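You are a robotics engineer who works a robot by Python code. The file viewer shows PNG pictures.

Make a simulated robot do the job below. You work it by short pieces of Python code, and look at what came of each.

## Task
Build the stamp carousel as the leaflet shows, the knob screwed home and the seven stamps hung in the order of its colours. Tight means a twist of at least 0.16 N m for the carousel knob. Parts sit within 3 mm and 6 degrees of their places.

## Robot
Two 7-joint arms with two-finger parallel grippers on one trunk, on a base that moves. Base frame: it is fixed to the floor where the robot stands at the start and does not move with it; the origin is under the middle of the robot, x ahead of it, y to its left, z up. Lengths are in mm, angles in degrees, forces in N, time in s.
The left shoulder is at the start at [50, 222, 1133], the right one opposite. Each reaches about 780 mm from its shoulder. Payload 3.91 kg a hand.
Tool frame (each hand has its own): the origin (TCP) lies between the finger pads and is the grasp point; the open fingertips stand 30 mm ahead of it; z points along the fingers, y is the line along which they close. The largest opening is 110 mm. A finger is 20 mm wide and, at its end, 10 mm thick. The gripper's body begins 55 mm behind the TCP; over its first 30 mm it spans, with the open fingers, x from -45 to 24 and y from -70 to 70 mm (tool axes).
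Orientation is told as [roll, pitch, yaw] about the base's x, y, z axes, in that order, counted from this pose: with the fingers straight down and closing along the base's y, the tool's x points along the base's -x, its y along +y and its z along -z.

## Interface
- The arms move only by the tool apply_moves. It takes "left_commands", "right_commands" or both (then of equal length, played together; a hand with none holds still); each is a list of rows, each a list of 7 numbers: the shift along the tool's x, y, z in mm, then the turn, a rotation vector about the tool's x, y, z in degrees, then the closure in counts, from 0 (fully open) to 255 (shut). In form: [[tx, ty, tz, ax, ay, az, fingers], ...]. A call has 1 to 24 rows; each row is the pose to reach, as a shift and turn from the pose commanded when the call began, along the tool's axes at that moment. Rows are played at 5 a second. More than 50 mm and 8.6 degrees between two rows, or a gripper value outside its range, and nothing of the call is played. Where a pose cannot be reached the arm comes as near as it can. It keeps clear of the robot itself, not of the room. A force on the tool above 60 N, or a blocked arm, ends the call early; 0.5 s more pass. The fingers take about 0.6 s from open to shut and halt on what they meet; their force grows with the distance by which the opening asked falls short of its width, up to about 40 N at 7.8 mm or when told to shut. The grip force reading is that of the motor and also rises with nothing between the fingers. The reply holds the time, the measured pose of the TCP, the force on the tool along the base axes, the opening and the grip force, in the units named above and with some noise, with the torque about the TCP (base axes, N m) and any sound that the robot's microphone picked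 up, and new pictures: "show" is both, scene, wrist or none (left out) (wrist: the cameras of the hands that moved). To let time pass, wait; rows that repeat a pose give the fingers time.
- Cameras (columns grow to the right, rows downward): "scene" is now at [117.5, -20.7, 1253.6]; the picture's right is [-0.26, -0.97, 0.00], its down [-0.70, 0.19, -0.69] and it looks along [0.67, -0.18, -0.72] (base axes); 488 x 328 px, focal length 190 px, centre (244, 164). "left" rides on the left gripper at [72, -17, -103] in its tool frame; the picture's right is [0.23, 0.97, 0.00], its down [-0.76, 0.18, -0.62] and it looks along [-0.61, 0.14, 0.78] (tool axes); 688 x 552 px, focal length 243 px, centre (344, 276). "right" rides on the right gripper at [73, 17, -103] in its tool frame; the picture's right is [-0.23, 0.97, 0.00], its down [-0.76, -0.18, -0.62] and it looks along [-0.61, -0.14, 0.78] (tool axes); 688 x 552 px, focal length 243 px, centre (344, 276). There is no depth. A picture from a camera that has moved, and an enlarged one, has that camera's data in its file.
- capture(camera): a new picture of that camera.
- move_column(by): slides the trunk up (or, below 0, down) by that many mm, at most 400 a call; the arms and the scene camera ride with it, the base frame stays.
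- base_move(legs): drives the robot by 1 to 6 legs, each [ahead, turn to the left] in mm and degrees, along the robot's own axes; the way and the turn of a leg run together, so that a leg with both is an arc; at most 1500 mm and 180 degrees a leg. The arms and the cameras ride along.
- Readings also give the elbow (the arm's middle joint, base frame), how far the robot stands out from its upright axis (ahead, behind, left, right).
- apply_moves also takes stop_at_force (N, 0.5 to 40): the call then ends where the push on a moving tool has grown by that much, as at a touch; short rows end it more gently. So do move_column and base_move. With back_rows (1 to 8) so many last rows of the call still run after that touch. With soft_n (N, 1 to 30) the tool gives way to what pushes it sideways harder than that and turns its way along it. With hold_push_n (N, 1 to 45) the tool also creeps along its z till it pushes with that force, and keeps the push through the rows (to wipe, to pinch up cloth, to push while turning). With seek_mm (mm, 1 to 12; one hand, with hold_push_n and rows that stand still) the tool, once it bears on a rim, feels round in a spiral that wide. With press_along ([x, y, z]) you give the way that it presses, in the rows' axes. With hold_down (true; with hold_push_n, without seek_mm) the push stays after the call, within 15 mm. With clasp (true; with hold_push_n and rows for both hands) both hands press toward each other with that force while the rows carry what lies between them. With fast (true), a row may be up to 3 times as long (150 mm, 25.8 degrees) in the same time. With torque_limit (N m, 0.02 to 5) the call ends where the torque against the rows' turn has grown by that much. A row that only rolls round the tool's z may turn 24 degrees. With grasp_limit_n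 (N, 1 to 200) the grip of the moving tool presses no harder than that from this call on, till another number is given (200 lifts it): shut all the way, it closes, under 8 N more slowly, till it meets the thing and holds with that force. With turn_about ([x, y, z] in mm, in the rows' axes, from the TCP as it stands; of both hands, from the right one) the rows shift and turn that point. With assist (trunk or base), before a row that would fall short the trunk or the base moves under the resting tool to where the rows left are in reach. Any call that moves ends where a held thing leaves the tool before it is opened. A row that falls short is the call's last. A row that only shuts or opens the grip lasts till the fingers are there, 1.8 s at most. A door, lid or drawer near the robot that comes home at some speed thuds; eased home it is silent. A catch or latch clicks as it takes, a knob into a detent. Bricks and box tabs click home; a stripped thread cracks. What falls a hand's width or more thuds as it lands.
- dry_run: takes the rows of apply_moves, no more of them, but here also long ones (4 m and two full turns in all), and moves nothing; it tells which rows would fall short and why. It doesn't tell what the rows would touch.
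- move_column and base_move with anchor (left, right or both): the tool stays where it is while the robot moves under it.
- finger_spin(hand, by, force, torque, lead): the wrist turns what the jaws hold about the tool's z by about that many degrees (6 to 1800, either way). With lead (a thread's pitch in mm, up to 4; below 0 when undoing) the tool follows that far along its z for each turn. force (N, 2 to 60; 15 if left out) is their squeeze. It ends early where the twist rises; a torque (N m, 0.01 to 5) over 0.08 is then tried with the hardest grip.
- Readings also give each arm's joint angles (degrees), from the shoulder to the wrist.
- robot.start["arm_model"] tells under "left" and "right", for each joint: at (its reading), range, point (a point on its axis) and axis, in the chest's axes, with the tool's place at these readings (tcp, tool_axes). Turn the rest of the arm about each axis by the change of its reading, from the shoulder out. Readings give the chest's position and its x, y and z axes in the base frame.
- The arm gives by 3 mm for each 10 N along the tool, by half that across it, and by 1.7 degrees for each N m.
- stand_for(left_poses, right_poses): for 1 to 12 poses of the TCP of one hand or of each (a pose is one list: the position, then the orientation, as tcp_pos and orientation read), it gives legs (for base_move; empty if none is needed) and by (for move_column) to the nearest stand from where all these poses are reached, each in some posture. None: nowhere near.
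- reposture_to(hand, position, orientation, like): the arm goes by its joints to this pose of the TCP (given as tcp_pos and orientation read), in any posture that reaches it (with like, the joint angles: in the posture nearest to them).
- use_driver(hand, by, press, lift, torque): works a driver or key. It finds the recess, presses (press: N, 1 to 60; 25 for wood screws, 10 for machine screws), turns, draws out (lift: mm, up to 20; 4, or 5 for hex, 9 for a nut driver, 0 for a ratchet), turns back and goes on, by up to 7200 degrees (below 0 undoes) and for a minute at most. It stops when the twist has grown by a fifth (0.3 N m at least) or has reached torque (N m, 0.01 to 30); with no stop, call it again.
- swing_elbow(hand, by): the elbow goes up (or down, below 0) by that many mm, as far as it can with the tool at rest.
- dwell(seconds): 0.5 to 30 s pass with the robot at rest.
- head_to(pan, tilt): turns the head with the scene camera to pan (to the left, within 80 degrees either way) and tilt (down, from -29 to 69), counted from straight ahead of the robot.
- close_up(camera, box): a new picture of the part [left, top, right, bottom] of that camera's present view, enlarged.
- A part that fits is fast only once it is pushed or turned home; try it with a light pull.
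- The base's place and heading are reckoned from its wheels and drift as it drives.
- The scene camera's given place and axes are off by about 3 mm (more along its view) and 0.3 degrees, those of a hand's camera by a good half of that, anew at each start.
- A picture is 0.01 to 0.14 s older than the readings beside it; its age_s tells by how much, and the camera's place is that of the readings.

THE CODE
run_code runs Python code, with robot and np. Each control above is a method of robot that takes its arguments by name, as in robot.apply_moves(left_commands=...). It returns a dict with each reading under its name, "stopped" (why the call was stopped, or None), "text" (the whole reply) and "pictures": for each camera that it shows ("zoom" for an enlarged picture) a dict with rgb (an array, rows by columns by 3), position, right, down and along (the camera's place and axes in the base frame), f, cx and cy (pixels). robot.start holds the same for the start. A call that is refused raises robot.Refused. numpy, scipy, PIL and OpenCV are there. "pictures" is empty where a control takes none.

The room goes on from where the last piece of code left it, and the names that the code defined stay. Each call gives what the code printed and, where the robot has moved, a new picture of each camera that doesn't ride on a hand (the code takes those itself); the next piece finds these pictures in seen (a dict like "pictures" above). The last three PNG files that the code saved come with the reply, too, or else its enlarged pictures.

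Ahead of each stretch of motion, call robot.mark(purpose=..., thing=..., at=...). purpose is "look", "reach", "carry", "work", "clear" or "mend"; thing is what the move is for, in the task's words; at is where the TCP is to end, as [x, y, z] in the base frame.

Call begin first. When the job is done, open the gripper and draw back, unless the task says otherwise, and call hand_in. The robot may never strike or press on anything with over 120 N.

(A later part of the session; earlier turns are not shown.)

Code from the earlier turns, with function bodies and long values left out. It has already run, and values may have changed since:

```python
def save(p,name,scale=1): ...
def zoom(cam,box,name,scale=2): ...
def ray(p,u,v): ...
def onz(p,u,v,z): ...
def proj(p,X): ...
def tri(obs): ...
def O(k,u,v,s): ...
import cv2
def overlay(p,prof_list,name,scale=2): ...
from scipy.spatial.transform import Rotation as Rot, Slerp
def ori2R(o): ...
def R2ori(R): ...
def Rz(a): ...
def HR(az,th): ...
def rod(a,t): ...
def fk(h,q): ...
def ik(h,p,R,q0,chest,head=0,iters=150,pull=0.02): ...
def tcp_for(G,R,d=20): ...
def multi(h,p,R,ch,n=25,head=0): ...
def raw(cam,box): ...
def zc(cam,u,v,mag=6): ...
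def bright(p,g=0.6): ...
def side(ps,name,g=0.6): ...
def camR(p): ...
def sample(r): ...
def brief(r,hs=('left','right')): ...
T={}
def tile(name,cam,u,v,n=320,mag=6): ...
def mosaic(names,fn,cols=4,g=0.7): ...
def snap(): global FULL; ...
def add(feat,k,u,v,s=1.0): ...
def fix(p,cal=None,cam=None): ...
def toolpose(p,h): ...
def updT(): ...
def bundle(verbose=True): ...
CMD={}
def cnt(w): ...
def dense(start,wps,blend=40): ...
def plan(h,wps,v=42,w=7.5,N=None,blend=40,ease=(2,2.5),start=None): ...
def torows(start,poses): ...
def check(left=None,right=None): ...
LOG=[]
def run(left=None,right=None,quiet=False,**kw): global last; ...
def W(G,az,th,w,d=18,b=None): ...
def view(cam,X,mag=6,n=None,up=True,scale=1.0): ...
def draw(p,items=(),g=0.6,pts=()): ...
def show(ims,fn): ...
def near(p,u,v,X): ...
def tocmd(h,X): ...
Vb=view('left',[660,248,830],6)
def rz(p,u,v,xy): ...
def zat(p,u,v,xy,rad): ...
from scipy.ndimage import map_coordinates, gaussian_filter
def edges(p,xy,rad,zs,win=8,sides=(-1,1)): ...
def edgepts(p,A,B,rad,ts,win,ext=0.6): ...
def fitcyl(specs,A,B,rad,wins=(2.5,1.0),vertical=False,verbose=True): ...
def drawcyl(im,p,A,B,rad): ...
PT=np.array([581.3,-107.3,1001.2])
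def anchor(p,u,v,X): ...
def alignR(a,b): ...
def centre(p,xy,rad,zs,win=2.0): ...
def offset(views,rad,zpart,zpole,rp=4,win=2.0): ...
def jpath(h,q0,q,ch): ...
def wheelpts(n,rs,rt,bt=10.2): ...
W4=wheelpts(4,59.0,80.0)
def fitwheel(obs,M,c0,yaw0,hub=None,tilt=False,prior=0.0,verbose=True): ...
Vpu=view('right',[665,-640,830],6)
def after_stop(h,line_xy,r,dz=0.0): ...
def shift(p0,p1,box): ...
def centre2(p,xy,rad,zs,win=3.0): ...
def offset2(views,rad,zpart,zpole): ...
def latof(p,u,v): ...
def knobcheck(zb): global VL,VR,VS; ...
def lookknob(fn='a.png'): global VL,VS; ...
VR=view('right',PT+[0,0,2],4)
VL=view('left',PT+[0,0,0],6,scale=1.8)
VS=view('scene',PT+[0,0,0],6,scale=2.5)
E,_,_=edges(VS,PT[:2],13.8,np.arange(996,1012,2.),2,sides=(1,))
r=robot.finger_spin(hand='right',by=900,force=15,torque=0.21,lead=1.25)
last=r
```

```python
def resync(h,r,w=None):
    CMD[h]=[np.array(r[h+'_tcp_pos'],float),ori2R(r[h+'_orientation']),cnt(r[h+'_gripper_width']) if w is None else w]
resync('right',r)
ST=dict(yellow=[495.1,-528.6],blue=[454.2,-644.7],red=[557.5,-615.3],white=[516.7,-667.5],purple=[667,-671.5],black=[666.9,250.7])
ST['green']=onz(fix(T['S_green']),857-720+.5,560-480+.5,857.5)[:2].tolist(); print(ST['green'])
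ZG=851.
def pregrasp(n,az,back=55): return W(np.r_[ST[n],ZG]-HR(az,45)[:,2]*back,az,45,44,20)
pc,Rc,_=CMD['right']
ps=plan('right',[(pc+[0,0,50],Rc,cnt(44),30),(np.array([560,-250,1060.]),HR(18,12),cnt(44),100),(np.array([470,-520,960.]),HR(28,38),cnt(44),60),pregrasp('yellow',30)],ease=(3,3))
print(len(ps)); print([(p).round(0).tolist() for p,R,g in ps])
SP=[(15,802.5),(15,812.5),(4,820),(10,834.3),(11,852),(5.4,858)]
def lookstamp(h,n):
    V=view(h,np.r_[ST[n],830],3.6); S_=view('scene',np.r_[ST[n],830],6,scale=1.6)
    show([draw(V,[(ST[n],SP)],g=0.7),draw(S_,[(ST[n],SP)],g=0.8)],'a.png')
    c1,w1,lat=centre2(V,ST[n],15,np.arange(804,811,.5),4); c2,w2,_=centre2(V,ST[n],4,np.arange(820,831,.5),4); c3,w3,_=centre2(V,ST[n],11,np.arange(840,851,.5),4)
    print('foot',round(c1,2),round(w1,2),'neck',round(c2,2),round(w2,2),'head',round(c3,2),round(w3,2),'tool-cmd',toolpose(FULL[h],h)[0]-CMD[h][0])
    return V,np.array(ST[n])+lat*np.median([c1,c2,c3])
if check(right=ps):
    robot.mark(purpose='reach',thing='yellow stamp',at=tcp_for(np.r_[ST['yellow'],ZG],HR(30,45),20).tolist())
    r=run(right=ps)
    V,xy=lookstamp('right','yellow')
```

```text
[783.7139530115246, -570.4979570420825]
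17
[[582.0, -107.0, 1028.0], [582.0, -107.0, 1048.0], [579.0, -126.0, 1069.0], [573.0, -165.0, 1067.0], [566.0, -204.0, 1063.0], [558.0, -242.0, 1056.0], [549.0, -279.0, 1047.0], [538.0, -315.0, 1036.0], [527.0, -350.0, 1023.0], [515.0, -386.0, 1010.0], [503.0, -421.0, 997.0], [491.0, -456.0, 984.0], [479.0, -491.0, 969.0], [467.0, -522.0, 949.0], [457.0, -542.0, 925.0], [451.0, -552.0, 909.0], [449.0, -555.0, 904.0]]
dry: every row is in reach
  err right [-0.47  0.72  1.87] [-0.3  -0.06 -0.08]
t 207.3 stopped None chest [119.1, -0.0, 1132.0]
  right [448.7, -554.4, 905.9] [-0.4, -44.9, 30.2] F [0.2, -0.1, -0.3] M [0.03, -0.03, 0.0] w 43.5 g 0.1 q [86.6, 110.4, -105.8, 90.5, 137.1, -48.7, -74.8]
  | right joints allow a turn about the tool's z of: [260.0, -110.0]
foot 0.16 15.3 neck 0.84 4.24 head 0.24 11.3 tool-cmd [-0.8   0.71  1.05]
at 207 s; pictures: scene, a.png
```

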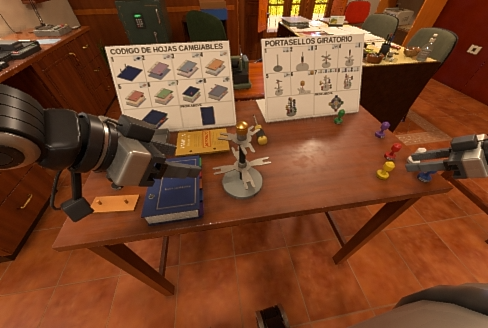

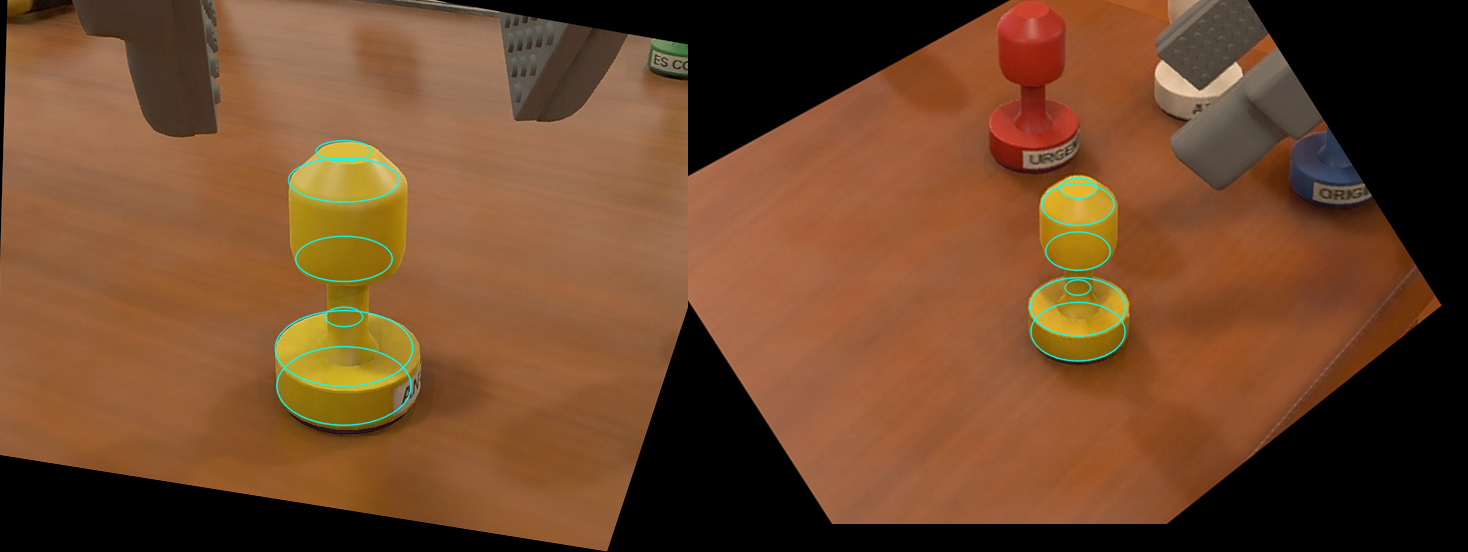

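```python
def centre2(p,xy,rad,zs,win=3.0,dr=0.3):
    im=gaussian_filter(np.asarray(p['rgb']).astype(float)**0.6,(0.7,0.7,0)); o=p['position']; dh=np.array(xy)-o[:2]; dh/=np.linalg.norm(dh); lat=np.array([dh[1],-dh[0]])
    offs=np.arange(-rad-win-dr-1,rad+win+dr+1,0.02); tot=0
    for z in zs:
        uv=proj(p,np.c_[np.array(xy)+offs[:,None]*lat,np.full(len(offs),z)])
        g=np.stack([map_coordinates(im[...,k],[uv[:,1],uv[:,0]],order=1) for k in range(3)],1)
        tot=tot+np.sqrt(np.linalg.norm(np.gradient(gaussian_filter(g,(4,0)),axis=0),axis=1))
    cs=np.arange(-win,win,0.02); best=None
    for rr_ in np.arange(rad-dr,rad+dr+0.01,0.02):
        sc=np.interp(cs-rr_,offs,tot)+np.interp(cs+rr_,offs,tot); k=np.argmax(sc)
        if best is None or sc[k]>best[0]: best=(sc[k],cs[k],rr_)
    return best[1],best[2],lat
def stampw(V,xy,z0=800,win=4):
    a=centre2(V,xy,15.5,z0+np.arange(4,11,.5),win,1.5); b=centre2(V,xy,4.1,z0+np.arange(20,26,.5),win,0.6); c=centre2(V,xy,11.3,z0+np.arange(40,51,.5),win,1.2)
    print(V['cam'],'foot',np.round(a[:2],2),'neck',np.round(b[:2],2),'head',np.round(c[:2],2)); return np.median([a[0],b[0],c[0]]),a[2],c[1]
S_=view('scene',np.r_[ST['yellow'],830],6,scale=1.6)
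print(stampw(V,ST['yellow']),stampw(S_,ST['yellow']))
print('head bottom',zat(V,348,285,ST['yellow'],10.5),'foot bottom',zat(V,348,433,ST['yellow'],15),'top',zat(V,348,152,ST['yellow'],0))
for n in ('red','purple','green'):
    S2=view('scene',np.r_[ST[n],830],6,scale=1.6); print(n); stampw(S2,ST[n])
print('purple (right cam)'); stampw(Vpu,[667.5,-672.8],798)
print('black'); stampw(Vb,ST['black'])
```

```text
right foot [ 0.96 16.1 ] neck [0.76 4.18] head [ 0.8  11.88]
scene foot [ 0.5 15.7] neck [0.42 4.24] head [ 0.2  12.06]
(np.float64(0.8000000000000043), array([ 0.41, -0.91]), np.float64(11.879999999999963)) (np.float64(0.4200000000000035), array([-0.89, -0.45]), np.float64(12.05999999999996))
head bottom 833.7 foot bottom 800.3 top 857.6
red
scene foot [ 0.36 15.3 ] neck [0.86 4.3 ] head [ 0.68 11.5 ]
purple
scene foot [ 0.4  15.36] neck [0.74 4.28] head [ 0.58 12.14]
green
scene foot [-1.5  15.14] neck [-1.28  4.22] head [-1.34 11.62]
purple (right cam)
right foot [-0.8 15. ] neck [0.1  4.52] head [ 0.   11.94]
black
left foot [ 0.3  14.88] neck [-0.54  4.52] head [ 0.   10.98]
at 207 s; pictures: 467_zoom.png, 468_zoom.png, 469_zoom.png
```

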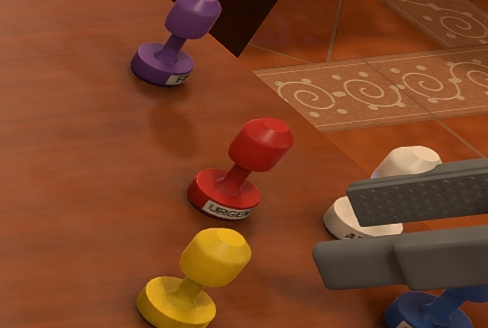

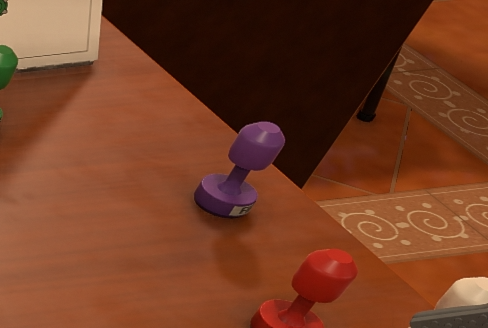

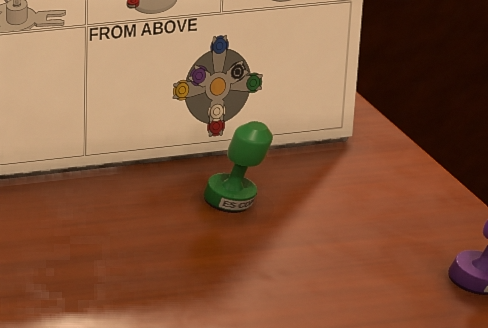

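```python
def grasp(h,n,xy,az,force=15):
    R=HR(az,45); G=tocmd(h,np.r_[xy,ZG])
    robot.mark(purpose='reach',thing=n+' stamp',at=tcp_for(np.r_[xy,ZG],R,20).tolist())
    ps=plan(h,[W(G-R[:,2]*22,az,45,40,20),W(G,az,45,33,20)],v=20,blend=15,ease=(2,3)); ps+=[[ps[-1][0],ps[-1][1],255]]
    r=run(**{h:ps},grasp_limit_n=force); return G,r
G,r=grasp('right','yellow',np.array([495.4,-529.3]),30)
Vg=view('right',np.r_[ST['yellow'],830],3); 
VS=view('scene',np.r_[PT[:2],877],4.2,scale=2)
def drawwheel(im,p,M,x):
    R=Rot.from_rotvec(np.radians([x[4],x[5],0])).as_matrix()@Rz(x[3])
    for u,v in proj(p,x[:3]+M@R.T): cv2.circle(im,(int(round(u)),int(round(v))),3,(0,255,255),1,cv2.LINE_AA)
    return im
XW4=np.r_[PT[:2],877,90,0,0]
show([draw(Vg,g=0.7)],'a.png'); show([drawwheel(draw(VS,g=0.9),VS,W4,XW4)],'b.png')
```

```text
err right [-0.92 -0.38  0.35] [-0.24 -0.14 -0.08]
t 210.4 stopped None chest [119.0, 0.1, 1132.2]
  right [482.9, -537.1, 864.5] [-0.4, -45.0, 30.2] F [0.8, 0.3, 0.1] M [-0.01, -0.02, -0.01] w 22.6 g 12.0 q [87.4, 102.4, -113.9, 88.0, 142.2, -40.2, -78.3]
  | right joints allow a turn about the tool's z of: [260.0, -100.0]
at 210 s; pictures: scene, a.png, b.png
```

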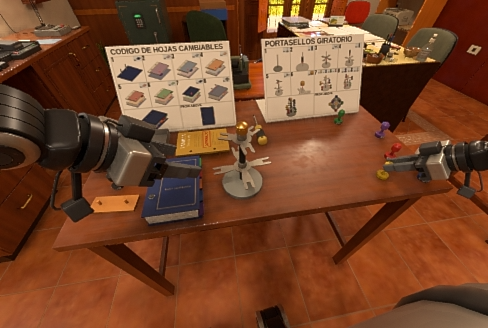

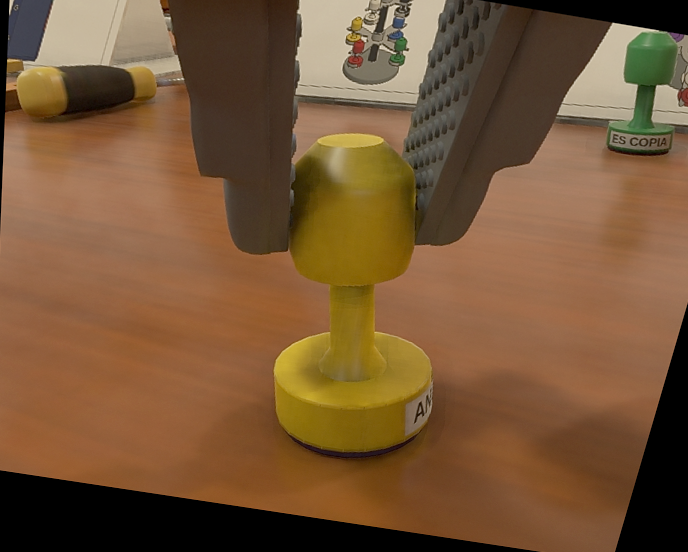

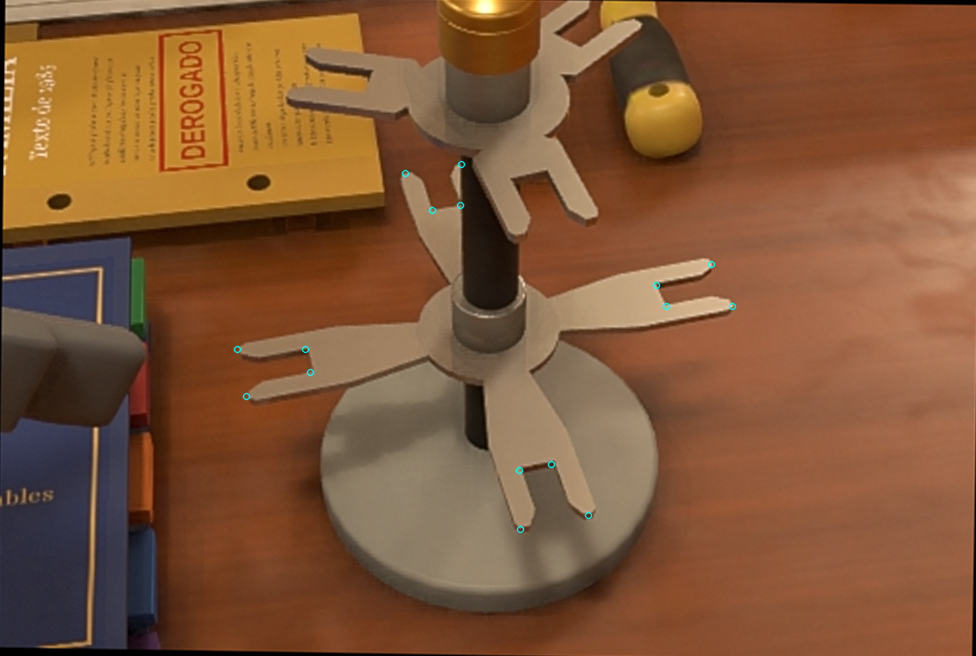

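```python
def polar(a,rad,z): return np.array([PT[0]+rad*np.cos(np.radians(a)),PT[1]+rad*np.sin(np.radians(a)),z])
OFF={'right':np.array([-0.3,0.3,0.8]),'left':np.array([-0.5,1.5,2.5])}   # camera frame minus command
Gp=polar(270,97,899.5)-OFF['right']
ps=plan('right',[W(G+[2,6,62],33,45,0,20,b=45),W(polar(268,175,915),64,45,0,20,b=70),W(Gp,72,45,0,20)],ease=(3,3.5),v=40)
print(len(ps)); print([(p+R[:,2]*20).round(0).tolist() for p,R,g in ps])
def lookfork(h,a,rad,z,M,X):
    global VH,VS,VO
    Xm=polar(a,rad,z); o='left' if h=='right' else 'right'
    VH=view(h,Xm,2.6,scale=1.3); VS=view('scene',Xm,6,scale=2)
    show([drawwheel(draw(VH,g=0.75),VH,M,X)],'a.png'); show([drawwheel(draw(VS,g=0.9),VS,M,X)],'b.png')
if check(right=ps+[list(W(polar(270,64,895),72,45,0,20))]):
    robot.mark(purpose='carry',thing='yellow stamp',at=tcp_for(polar(270,64,894.5),HR(72,45),20).tolist())
    r=run(right=ps)
    lookfork('right',270,80,878,W4,XW4)
    print(toolpose(FULL['right'],'right')[0]-CMD['right'][0])
```

```text
13
[[496.0, -529.0, 857.0], [497.0, -527.0, 876.0], [501.0, -514.0, 904.0], [512.0, -481.0, 913.0], [524.0, -443.0, 913.0], [536.0, -405.0, 913.0], [548.0, -367.0, 914.0], [560.0, -329.0, 914.0], [570.0, -291.0, 913.0], [577.0, -254.0, 909.0], [580.0, -227.0, 903.0], [581.0, -210.0, 900.0], [582.0, -205.0, 899.0]]
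dry: every row is in reach
  err right [0.57 0.15 1.96] [ 0.12  0.04 -0.23]
t 213.5 stopped None chest [118.9, -0.2, 1132.5]
  right [577.8, -217.9, 914.8] [0.1, -45.1, 71.7] F [0.4, 0.6, -0.1] M [0.01, 0.01, 0.0] w 22.6 g 12.3 q [86.5, 67.9, -101.7, 102.8, 122.8, -43.5, -56.6]
  | right joints allow a turn about the tool's z of: [250.0, -120.0]
[ 0.16  1.01 -0.48]
at 213 s; pictures: scene, a.png, b.png
```

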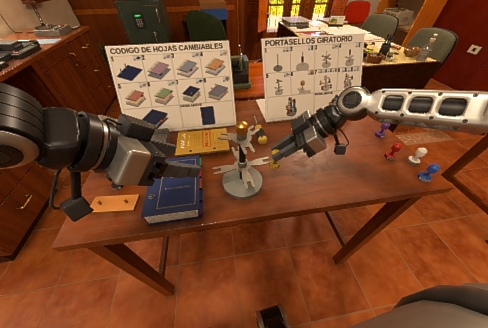

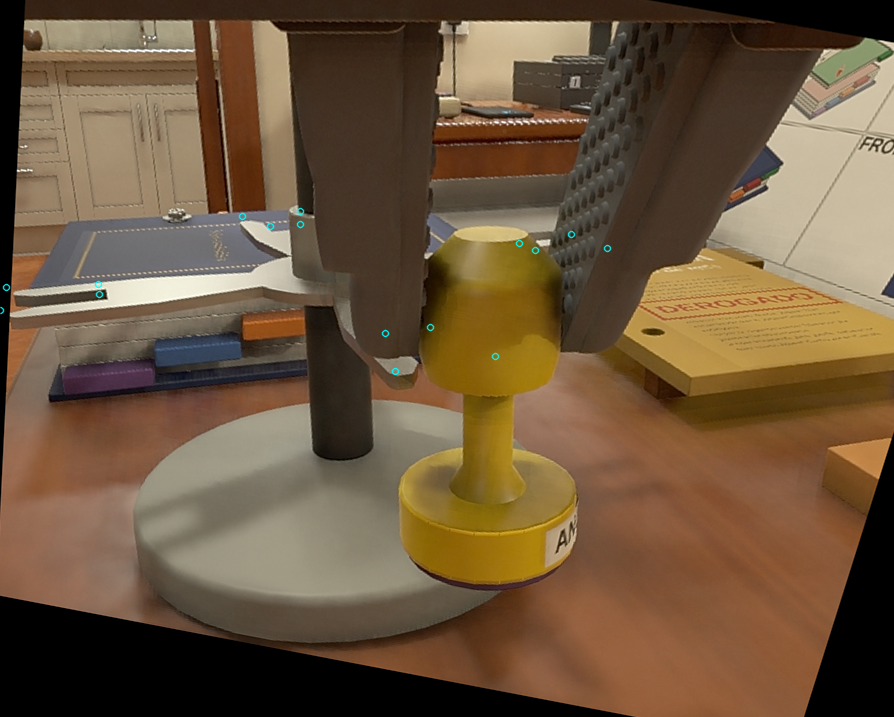

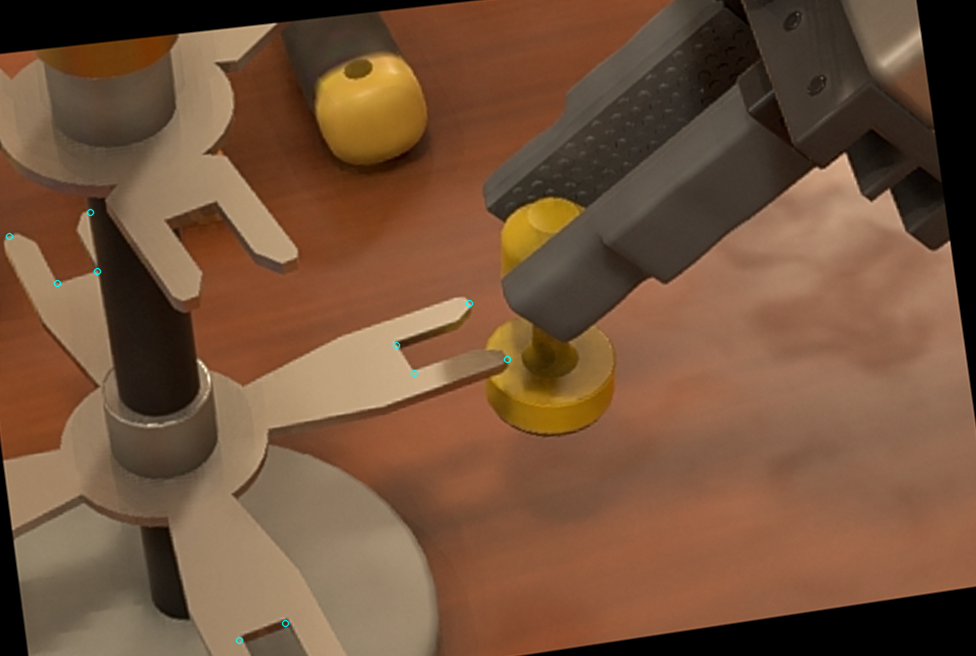

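```python
def stamprel(views,xy,zb,zpole,a,rfoot=15.5):
    "stamp axis from the foot's edges in several pictures, each anchored sideways on the pole; returns radial, tangential about fork azimuth a"
    M=[];b=[]
    for p,zp in zip(views,zpole):
        cb,wb,latb=centre2(p,PT[:2],8.75,zp,4)
        q=dict(p); q['position']=p['position']-np.r_[latb*cb,0]
        c1,w1,lat=centre2(q,xy,rfoot,zb+np.arange(4,11,.5),5,1.2); M.append(lat); b.append(c1)
        print(p['cam'],'pole',round(cb,2),round(wb,2),'foot',round(c1,2),round(w1,2))
    X=np.array(xy)+np.linalg.lstsq(np.array(M),np.array(b),rcond=None)[0]
    e=np.array([np.cos(np.radians(a)),np.sin(np.radians(a))]); t=np.array([-e[1],e[0]]); dd=X-PT[:2]
    print('stamp',X,'radial',round(dd@e,2),'tangential',round(dd@t,2)); return X
Xs=stamprel([VH,VS],polar(270,97,0)[:2],848,[np.arange(835,860,1.),np.arange(900,925,1.)],270)
print('head bottom (hand cam)',zat(VH,489,396,Xs,10.5),'plate tip',rz(VH,402,378,polar(270,80,0)[:2]+[-10.2,0]))
```

```text
right pole 0.36 8.67 foot 0.46 16.04
scene pole 0.74 8.77 foot -0.46 15.02
stamp [ 581.9 -204.1] radial 96.8 tangential 0.6
head bottom (hand cam) 881.2 plate tip (1.2, 875.5)
at 213 s; pictures: none, as the robot has not moved
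```

```python
def insert(h,a,drad,dtan,dz,lower=True):
    e=np.array([np.cos(np.radians(a)),np.sin(np.radians(a)),0]); t=np.array([-e[1],e[0],0]); pc,Rc,_=CMD[h]
    p1=pc-e*8-t*dtan; p2=pc-e*drad-t*dtan
    wp=[(p1,Rc,255,4),(p2+[0,0,-1],Rc,255,2)]+([(p2-[0,0,dz],Rc,255)] if lower else [])
    ps=plan(h,wp,v=5,ease=(1,1.5)); r=run(**{h:ps},stop_at_force=3)
    if r['stopped']: CMD[h][0]=np.array(r[h+'_tcp_pos'])-np.mean([l[1] for l in LOG[-2:-1]],0)
    return r
r=insert('right',270,32.7,0.6,5.3)
lookfork('right',270,64,878,W4,XW4)
```

```text
err right [0.77 0.45 0.16] [ 0.04  0.13 -0.06]
t 215.8 stopped None chest [118.9, -0.2, 1132.5]
  right [577.4, -184.9, 907.7] [0.2, -45.0, 71.8] F [-0.3, -0.8, 0.6] M [-0.02, 0.0, -0.02] w 22.6 g 12.3 q [86.2, 64.5, -102.4, 105.1, 118.3, -39.8, -50.1]
  | right joints allow a turn about the tool's z of: [250.0, -120.0]
at 216 s; pictures: scene, a.png, b.png
```

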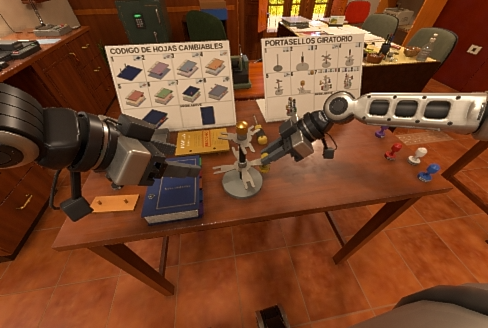

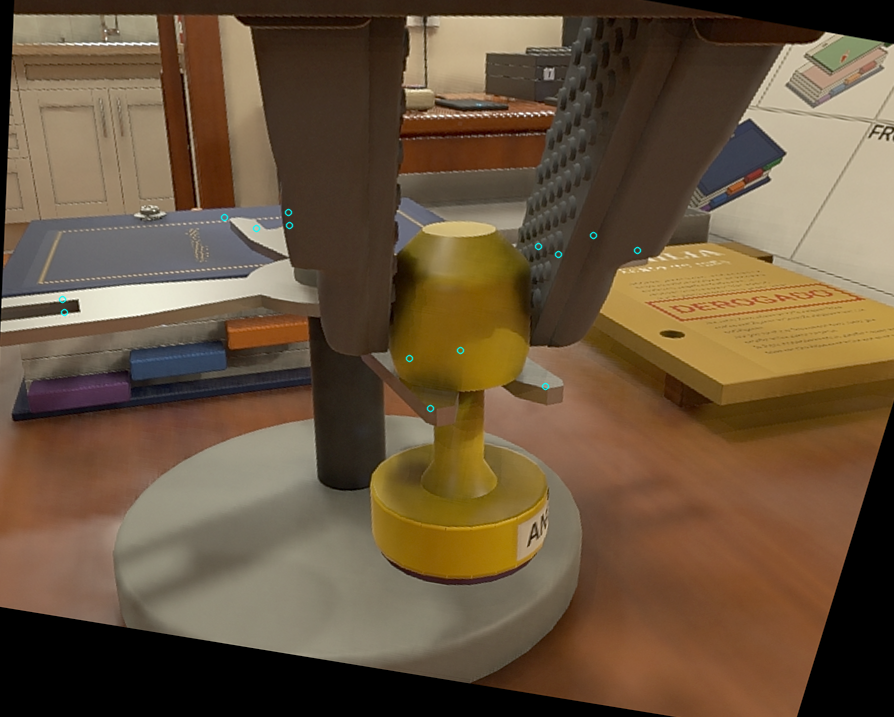

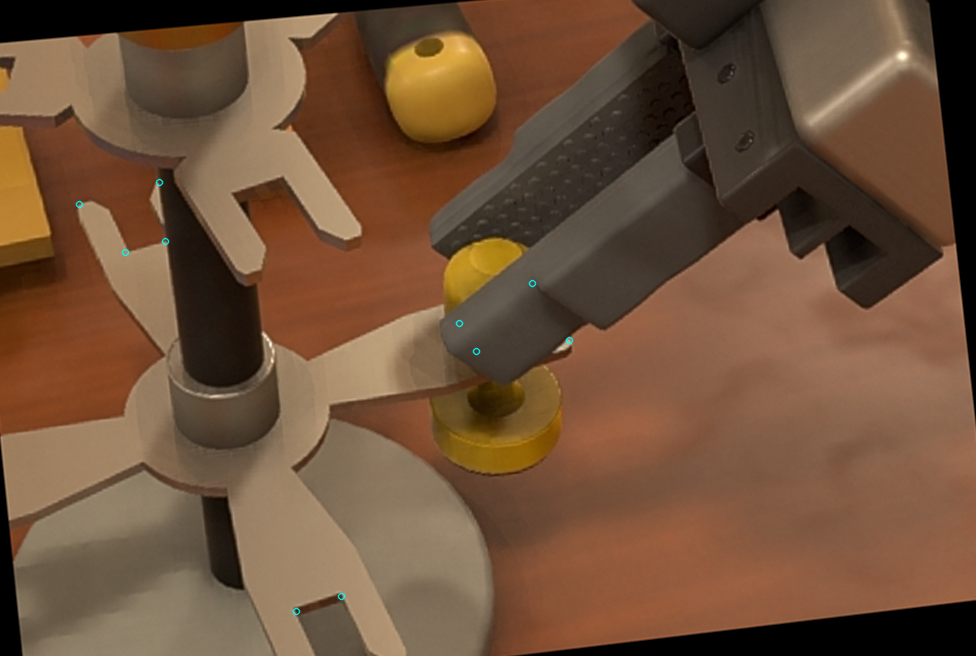

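```python
Xs=stamprel([VH,VS],polar(270,64,0)[:2],843,[np.arange(835,860,1.),np.arange(900,925,1.)],270)
print('foot centre by hand',latof(VS,497,420), latof(VS,430,415),latof(VS,563,412))
def leave(h,a,nxt,vias=(),**kw):
    pc,Rc,_=CMD[h]; back=-np.r_[Rc[:2,2],0]; back/=np.linalg.norm(back)
    ps=[[pc,Rc,cnt(30)],[pc+[0,0,0.5],Rc,cnt(42)]]
    ps+=plan(h,[(pc+back*42+[0,0,30],Rc,cnt(44),25)]+list(vias)+[nxt],start=ps[-1],ease=(3,3),**kw)
    print(len(ps),[(p+R[:,2]*20).round(0).tolist() for p,R,g in ps]); return ps
rad=np.linalg.norm(Xs-PT[:2])
ps=leave('right',270,pregrasp('blue',-10),[W([450,-480,945],20,45,44,20,b=100)])
if 62<rad<65.3 and check(right=ps):
    robot.mark(purpose='reach',thing='blue stamp',at=tcp_for(np.r_[ST['blue'],ZG],HR(-10,45),20).tolist())
    r=run(right=ps)
    V=view('right',np.r_[ST['blue'],830],3.6); c_,lat,_=stampw(V,ST['blue'])
    VS=view('scene',np.r_[PT[:2],877],4.2,scale=2); VL=view('left',np.r_[PT[:2],877],3.5)
    show([draw(V,[(ST['blue'],SP)],g=0.7),drawwheel(draw(VL,g=0.8),VL,W4,XW4)],'a.png'); show([drawwheel(draw(VS,g=0.9),VS,W4,XW4)],'b.png')
```

```text
right pole 2.2 8.75 foot -0.06 16.2
scene pole 0.9 8.79 foot 0.92 15.18
stamp [ 580.85 -172.11] radial 64.81 tangential -0.45
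foot centre by hand 61.687232302197415 46.121410847972314 77.20847799280581
18 [[581.0, -172.0, 893.0], [581.0, -172.0, 894.0], [579.0, -177.0, 898.0], [574.0, -193.0, 909.0], [563.0, -221.0, 923.0], [552.0, -249.0, 926.0], [536.0, -286.0, 929.0], [519.0, -324.0, 932.0], [503.0, -361.0, 936.0], [486.0, -399.0, 938.0], [472.0, -433.0, 939.0], [461.0, -464.0, 937.0], [448.0, -502.0, 932.0], [437.0, -542.0, 923.0], [429.0, -581.0, 910.0], [422.0, -612.0, 899.0], [417.0, -632.0, 892.0], [416.0, -638.0, 890.0]]
dry: every row is in reach
  err right [-1.17  1.99  0.87] [-0.04 -0.2  -0.4 ]
t 220.1 stopped None chest [117.6, -0.1, 1128.2]
  right [400.8, -633.5, 904.9] [0.0, -45.2, -10.4] F [-0.5, -0.2, -0.5] M [0.01, -0.01, -0.01] w 44.1 g 0.1 q [85.1, 122.2, -105.2, 99.3, 109.6, -27.5, -27.2]
  | right joints allow a turn about the tool's z of: [240.0, -150.0]
right foot [ 0.72 16.24] neck [0.84 4.4 ] head [ 0.88 11.96]
at 220 s; pictures: scene, a.png, b.png
```

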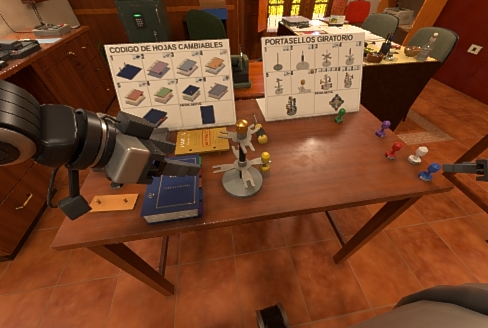

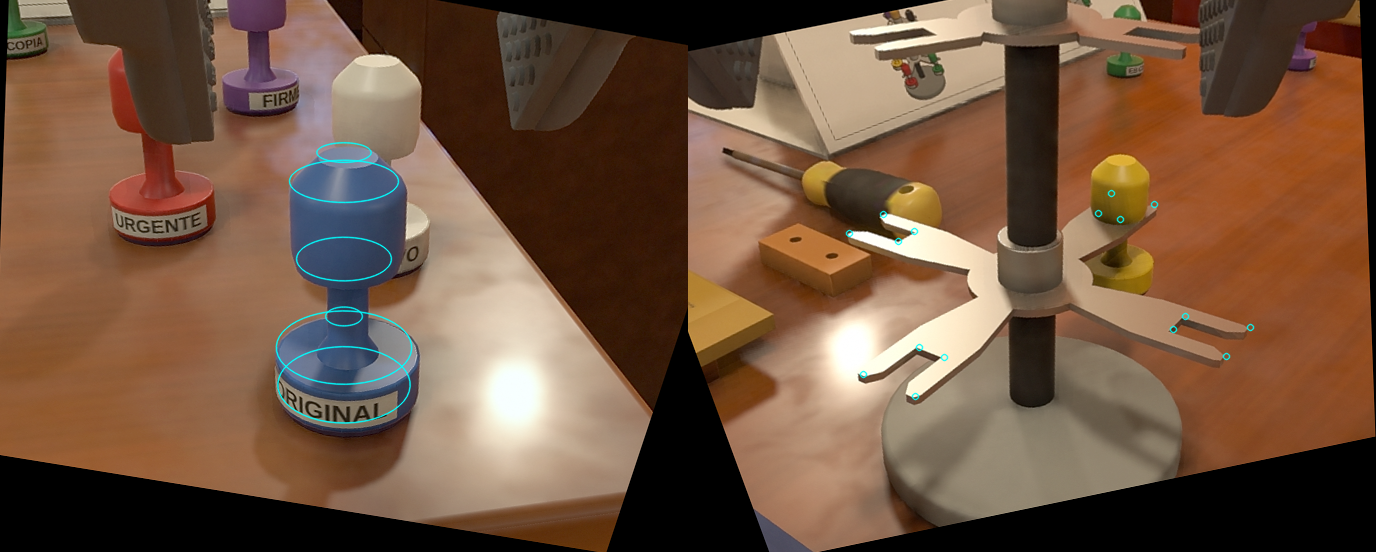

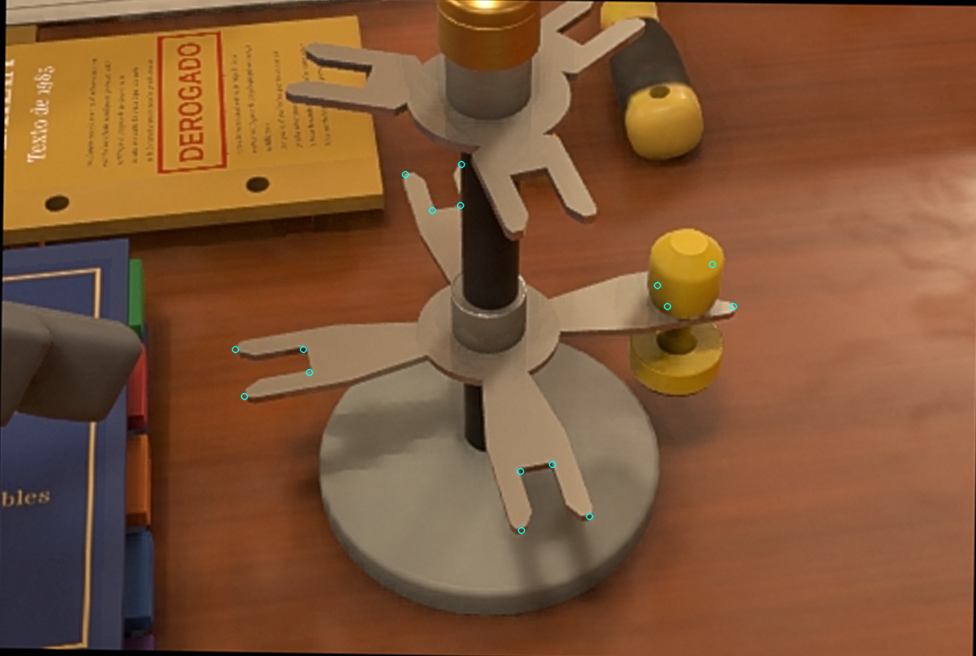

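```python
cb,_,latb=centre2(VS,PT[:2],8.75,np.arange(905,930,1.),4); c1,w1,lat1=centre2(VS,polar(270,64,0)[:2],11.8,np.arange(884,894,.5),4,0.8); print('yellow radial',64+c1-cb,w1)
ch=np.array(last['chest position'])
for az in (-25,-15,0,20):
  for rad in (92,64):
    p,R,_=W(polar(180,rad,899),az,45,0,20); q,err,mg,el=ik('right',p,R,[70,40,-90,130,20,-90,80],ch); print(az,rad,q.round(),round(err,1),el.round(),robot.dry_run(right_commands=torows(CMD['right'],[list(W([450,-400,930],0,45,0,20)),[p,R,255]]))['text'])
G,r=grasp('right','blue',np.array(ST['blue'])+lat*c_+[-0.8,0],-10)
Vg=view('right',np.r_[ST['blue'],830],3); show([draw(Vg,g=0.7)],'a.png')
```

```text
yellow radial 64.88 11.579999999999988
-25 92 [  97.   17. -115.  133.   52. -105.  143.] 0.0 [ 456. -292. 1156.] right hand would fall short: row 2 (row 2: joint 4 at its end (1 is at the shoulder); short by 297.0 mm and 24.0 degrees; another posture of the arm reaches the last pose; with assist the robot looks for a place from which the rows are in reach)
-25 64 [  95.   20. -112.  129.   49. -104.  136.] 0.0 [ 453. -307. 1144.] right hand would fall short: row 2 (row 2: joint 4 at its end (1 is at the shoulder); short by 301.0 mm and 24.0 degrees; another posture of the arm reaches the last pose; with assist the robot looks for a place from which the rows are in reach)
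-15 92 [  91.   24. -111.  138.   40. -105.  130.] 0.0 [ 446. -328. 1124.] right hand would fall short: row 2 (row 2: joint 4 at its end (1 is at the shoulder); short by 293.0 mm and 15.0 degrees; another posture of the arm reaches the last pose; with assist the robot looks for a place from which the rows are in reach)
-15 64 [  87.   28. -107.  133.   38. -103.  122.] 0.0 [ 440. -343. 1109.] right hand would fall short: row 2 (row 2: joint 4 at its end (1 is at the shoulder); short by 298.0 mm and 15.0 degrees; another posture of the arm reaches the last pose; with assist the robot looks for a place from which the rows are in reach)
0 92 [  72.   38.  -97.  143.   24. -102.  101.] 0.0 [ 403. -389. 1051.] right hand would fall short: row 2 (row 2: joint 4 at its end (1 is at the shoulder); short by 290.0 mm and 0.0 degrees; another posture of the arm reaches the last pose; with assist the robot looks for a place from which the rows are in reach)
0 64 [ 71.  39. -93. 138.  25. -97.  96.] 0.0 [ 398. -394. 1049.] right hand would fall short: row 2 (row 2: joint 4 at its end (1 is at the shoulder); short by 292.0 mm and 0.0 degrees; another posture of the arm reaches the last pose; with assist the robot looks for a place from which the rows are in reach)
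20 92 [ 57.  52. -81. 144.  22. -81.  71.] 15.6 [ 335. -445. 1023.] right hand would fall short: row 2 (row 2: joint 4 at its end (1 is at the shoulder); short by 281.0 mm and 19.0 degrees; the last pose is in reach with the trunk moved by 50.0 mm; with assist the robot looks for a place from which the rows are in reach)
20 64 [ 59.  52. -79. 141.  25. -78.  69.] 0.0 [ 341. -444. 1028.] right hand would fall short: row 2 (row 2: joint 4 at its end (1 is at the shoulder); short by 286.0 mm and 19.0 degrees; another posture of the arm reaches the last pose; with assist the robot looks for a place from which the rows are in reach)
  err right [-2.82  0.43  1.22] [-0.33 -0.25 -0.18]
t 222.9 stopped None chest [117.6, 0.0, 1128.2]
  right [439.5, -644.7, 865.5] [-0.4, -45.3, -9.9] F [0.2, 0.4, 0.0] M [0.01, 0.02, 0.0] w 22.4 g 11.9 q [88.6, 112.2, -113.8, 90.5, 112.6, -21.7, -29.4]
  | right joints allow a turn about the tool's z of: [240.0, -150.0]
at 223 s; pictures: scene, a.png
```

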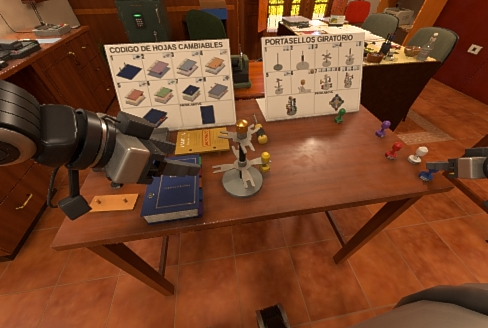

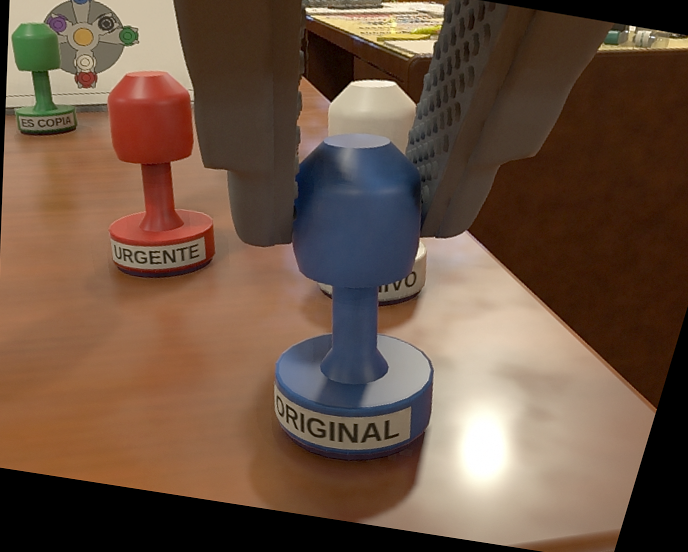

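```python
Gp=polar(180,95,900)-OFF['right']
ps=plan('right',[W(G+[0,4,75],-5,45,0,20,b=40),W([478,-400,930],40,45,0,20,b=100),W(Gp+[-2,-60,6],55,45,0,20,b=50),W(Gp,55,45,0,20)],ease=(3,3.5),v=42)
print(len(ps)); print([(p+R[:,2]*20).round(0).tolist() for p,R,g in ps])
swing=[list(W(polar(a,65,897),55+(a-180)*50/120,45,0,20)) for a in (180,210,240,270,300)]
if check(right=ps[::2]+[ps[-1]]+swing):
    robot.mark(purpose='carry',thing='blue stamp',at=tcp_for(polar(180,64,897),HR(55,45),20).tolist())
    r=run(right=ps)
    lookfork('right',180,80,878,W4,XW4)
    print(toolpose(FULL['right'],'right')[0]-CMD['right'][0])
    VO=view('left',polar(180,70,870),5); show([drawwheel(draw(VO,g=0.8),VO,W4,XW4)],'c.png')
```

```text
19
[[456.0, -647.0, 857.0], [456.0, -646.0, 876.0], [457.0, -640.0, 908.0], [459.0, -617.0, 924.0], [462.0, -584.0, 926.0], [466.0, -546.0, 927.0], [469.0, -508.0, 928.0], [472.0, -470.0, 928.0], [475.0, -432.0, 928.0], [477.0, -394.0, 927.0], [479.0, -354.0, 924.0], [480.0, -314.0, 921.0], [482.0, -275.0, 917.0], [483.0, -235.0, 912.0], [484.0, -196.0, 908.0], [485.0, -158.0, 904.0], [486.0, -130.0, 901.0], [486.0, -113.0, 900.0], [487.0, -108.0, 899.0]]
dry: every row is in reach
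  err right [ 0.41 -0.82  1.66] [-0.04 -0.06 -0.17]
t 227.2 stopped None chest [119.0, 0.2, 1126.0]
  right [478.9, -120.0, 915.0] [-0.1, -45.0, 54.9] F [0.3, 0.1, 0.1] M [-0.01, -0.06, 0.01] w 22.7 g 12.0 q [82.5, 68.1, -101.7, 138.4, 54.4, -38.0, 27.9]
  | right joints allow a turn about the tool's z of: [150.0, -230.0]
[ 0.99 -0.11  1.34]
at 227 s; pictures: scene, a.png, b.png, c.png
```

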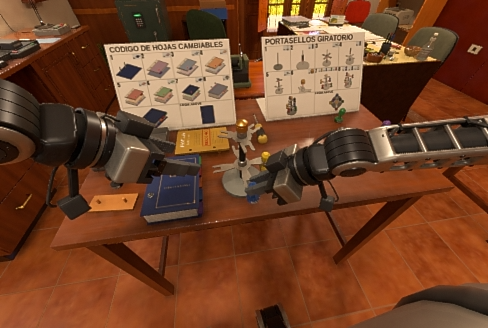

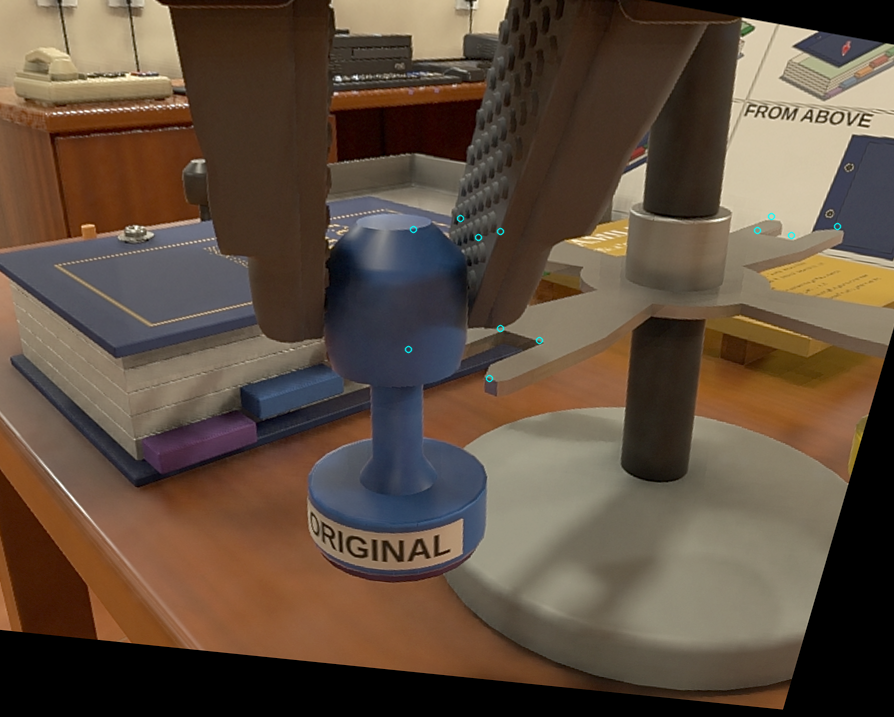

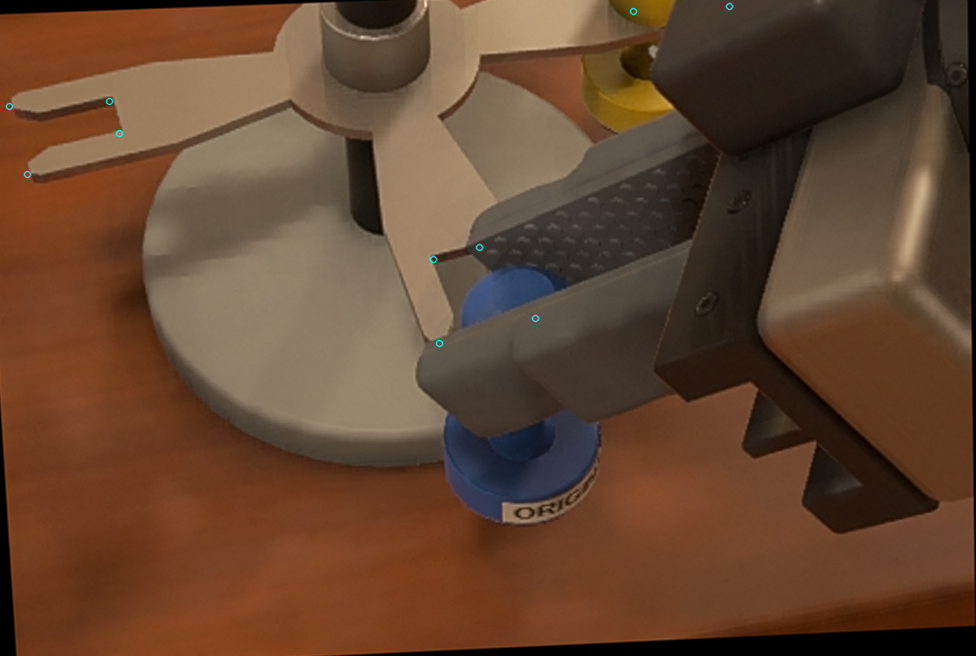

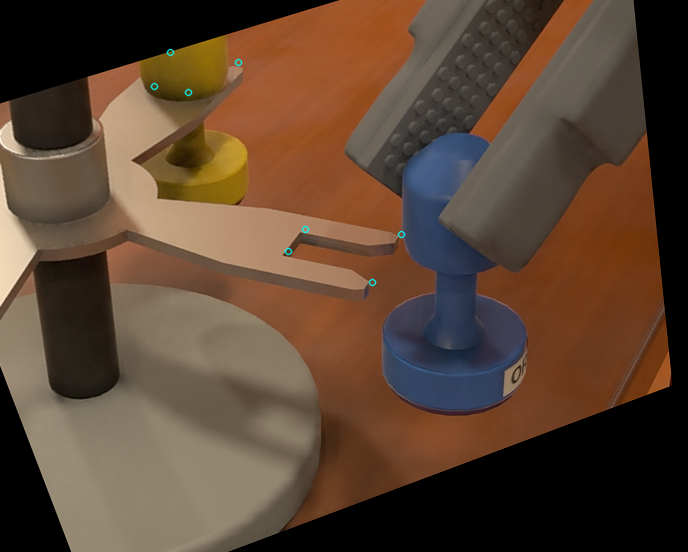

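```python
Xs=stamprel([VH,VO],polar(180,95,0)[:2],848,[np.arange(835,860,1.),np.arange(832,850,1.)],180,16)
c1,w1,lat=centre2(VS,Xs,16,848+np.arange(4,11,.5),5,1.2); print('scene check',c1,w1,lat)
print('head bottom (hand cam)',zat(VH,397,387,Xs,10.5),'plate tip',rz(VH,492,381,polar(180,80,0)[:2]+[0,-10.2]))
```

```text
right pole 0.6 8.71 foot 0.8 16.16
left pole 0.06 8.83 foot 0.52 15.68
stamp [ 486.12 -108.68] radial 95.18 tangential 1.38
scene check 0.8399999999998755 15.73999999999998 [-0.33 -0.94]
head bottom (hand cam) 882.1 plate tip (0.6, 876.5)
at 227 s; pictures: none, as the robot has not moved
```

```python
pc,Rc,_=CMD['right']; Gc=pc+Rc[:,2]*20; dl=np.r_[Xs+[0,-0.2],0]-np.r_[Gc[:2],0]; print(dl); zc_=Gc[2]
def GW(a,rad,z,az,b=3,th=45): return W(polar(a,rad,z)-dl,az,th,0,20,b=b)
wp=[GW(180,86,zc_,55),GW(180,66.5,zc_-1.5,55,b=2)]
ps=plan('right',wp,v=5,ease=(1,1))
r=run(right=ps,stop_at_force=3)
if not r['stopped']:
    robot.mark(purpose='work',thing='four-arm wheel',at=tcp_for(polar(300,64,895),HR(105,45),20).tolist())
    wp=[GW(a,66.5,zc_-1.5,55+(a-180)*50/120,b=0) for a in np.arange(185,301,5)]
    ps=plan('right',wp,v=10,ease=(2,2)); print(len(ps))
    r=run(right=ps,stop_at_force=4)
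XW4=np.r_[PT[:2],877,30,0,0]
lookfork('right',300,66,878,W4,XW4)
```

```text
[-0.48 -1.28  0.  ]
  err right [ 0.63 -0.9   0.96] [-0.12  0.17 -0.13]
t 229.1 stopped None chest [118.9, 0.2, 1126.0]
  right [507.8, -118.5, 912.8] [0.1, -44.8, 54.8] F [-0.5, -0.6, 0.1] M [0.02, 0.0, 0.0] w 22.7 g 12.4 q [83.3, 64.9, -101.3, 132.3, 59.5, -36.4, 23.5]
  | right joints allow a turn about the tool's z of: [160.0, -230.0]
18
  err right [-0.09 -1.63  0.06] [-0.04  0.14 -0.06]
t 235.8 stopped None chest [117.4, 0.2, 1127.0]
  right [618.6, -178.9, 911.9] [0.2, -45.0, 104.8] F [-0.5, -0.8, -0.5] M [0.03, -0.01, 0.02] w 22.7 g 11.6 q [81.9, 44.9, -92.3, 71.4, 132.9, -75.1, -88.3]
  | right joints allow a turn about the tool's z of: [270.0, -90.0]
at 236 s; pictures: scene, a.png, b.png
```

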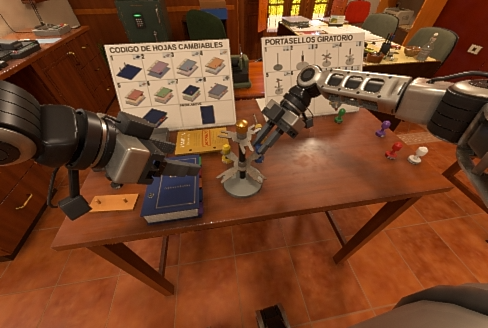

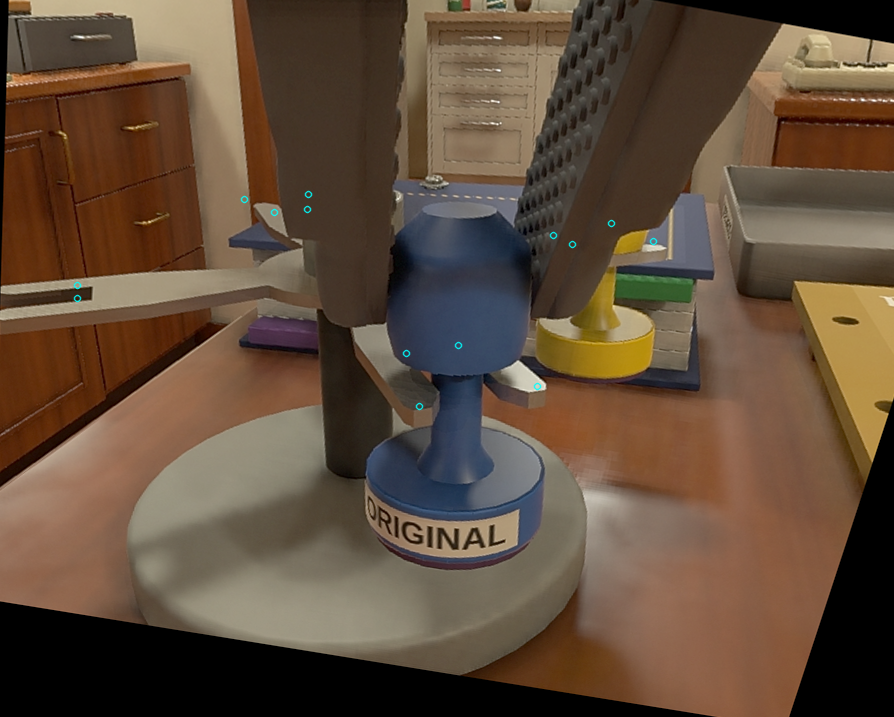

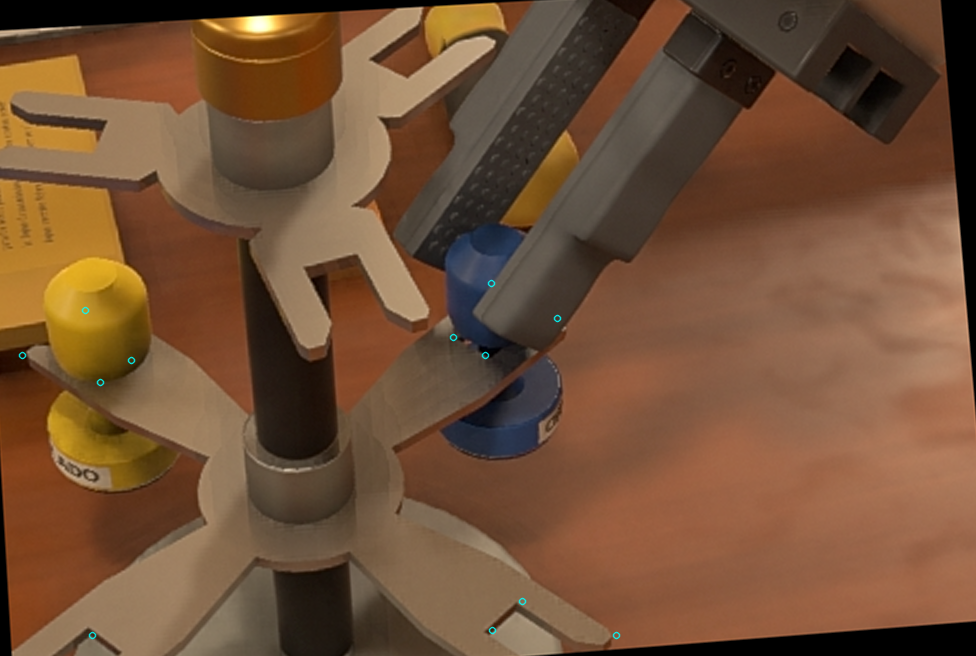

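```python
Xs=stamprel([VH,VS],polar(299,66,0)[:2],847,[np.arange(835,850,1.),np.arange(900,925,1.)],299,16)
cb,_,latb=centre2(VS,PT[:2],8.75,np.arange(900,925,1.),4)
E,lat,_=edges(VS,Xs,11.9,np.arange(886,897,2.),3,sides=(-1,)); print('head left edge',E[:,1]+11.9-cb)
E,lat,_=edges(VS,Xs,16,np.arange(851,858,2.),3,sides=(1,)); print('foot right edge',E[:,1]-15.8-cb,lat)
print('head bottom (hand cam)',zat(VH,458,376,Xs,10.5),'plate tip',rz(VH,425,408,PT[:2]+(Rz(298.7)@[80,-10.2,0])[:2]))
```

```text
right pole 1.58 8.75 foot 0.86 16.28
scene pole 0.12 8.77 foot 2.22 15.04
stamp [ 614.57 -167.89] radial 69.12 tangential -0.28
head left edge [-1.07 -1.02 -1.02 -1.12 -1.12 -1.42]
foot right edge [-0.57 -1.22 -0.72 -0.72] [-0.36 -0.93]
head bottom (hand cam) 880.8 plate tip (2.8, 876.8)
at 236 s; pictures: none, as the robot has not moved
```

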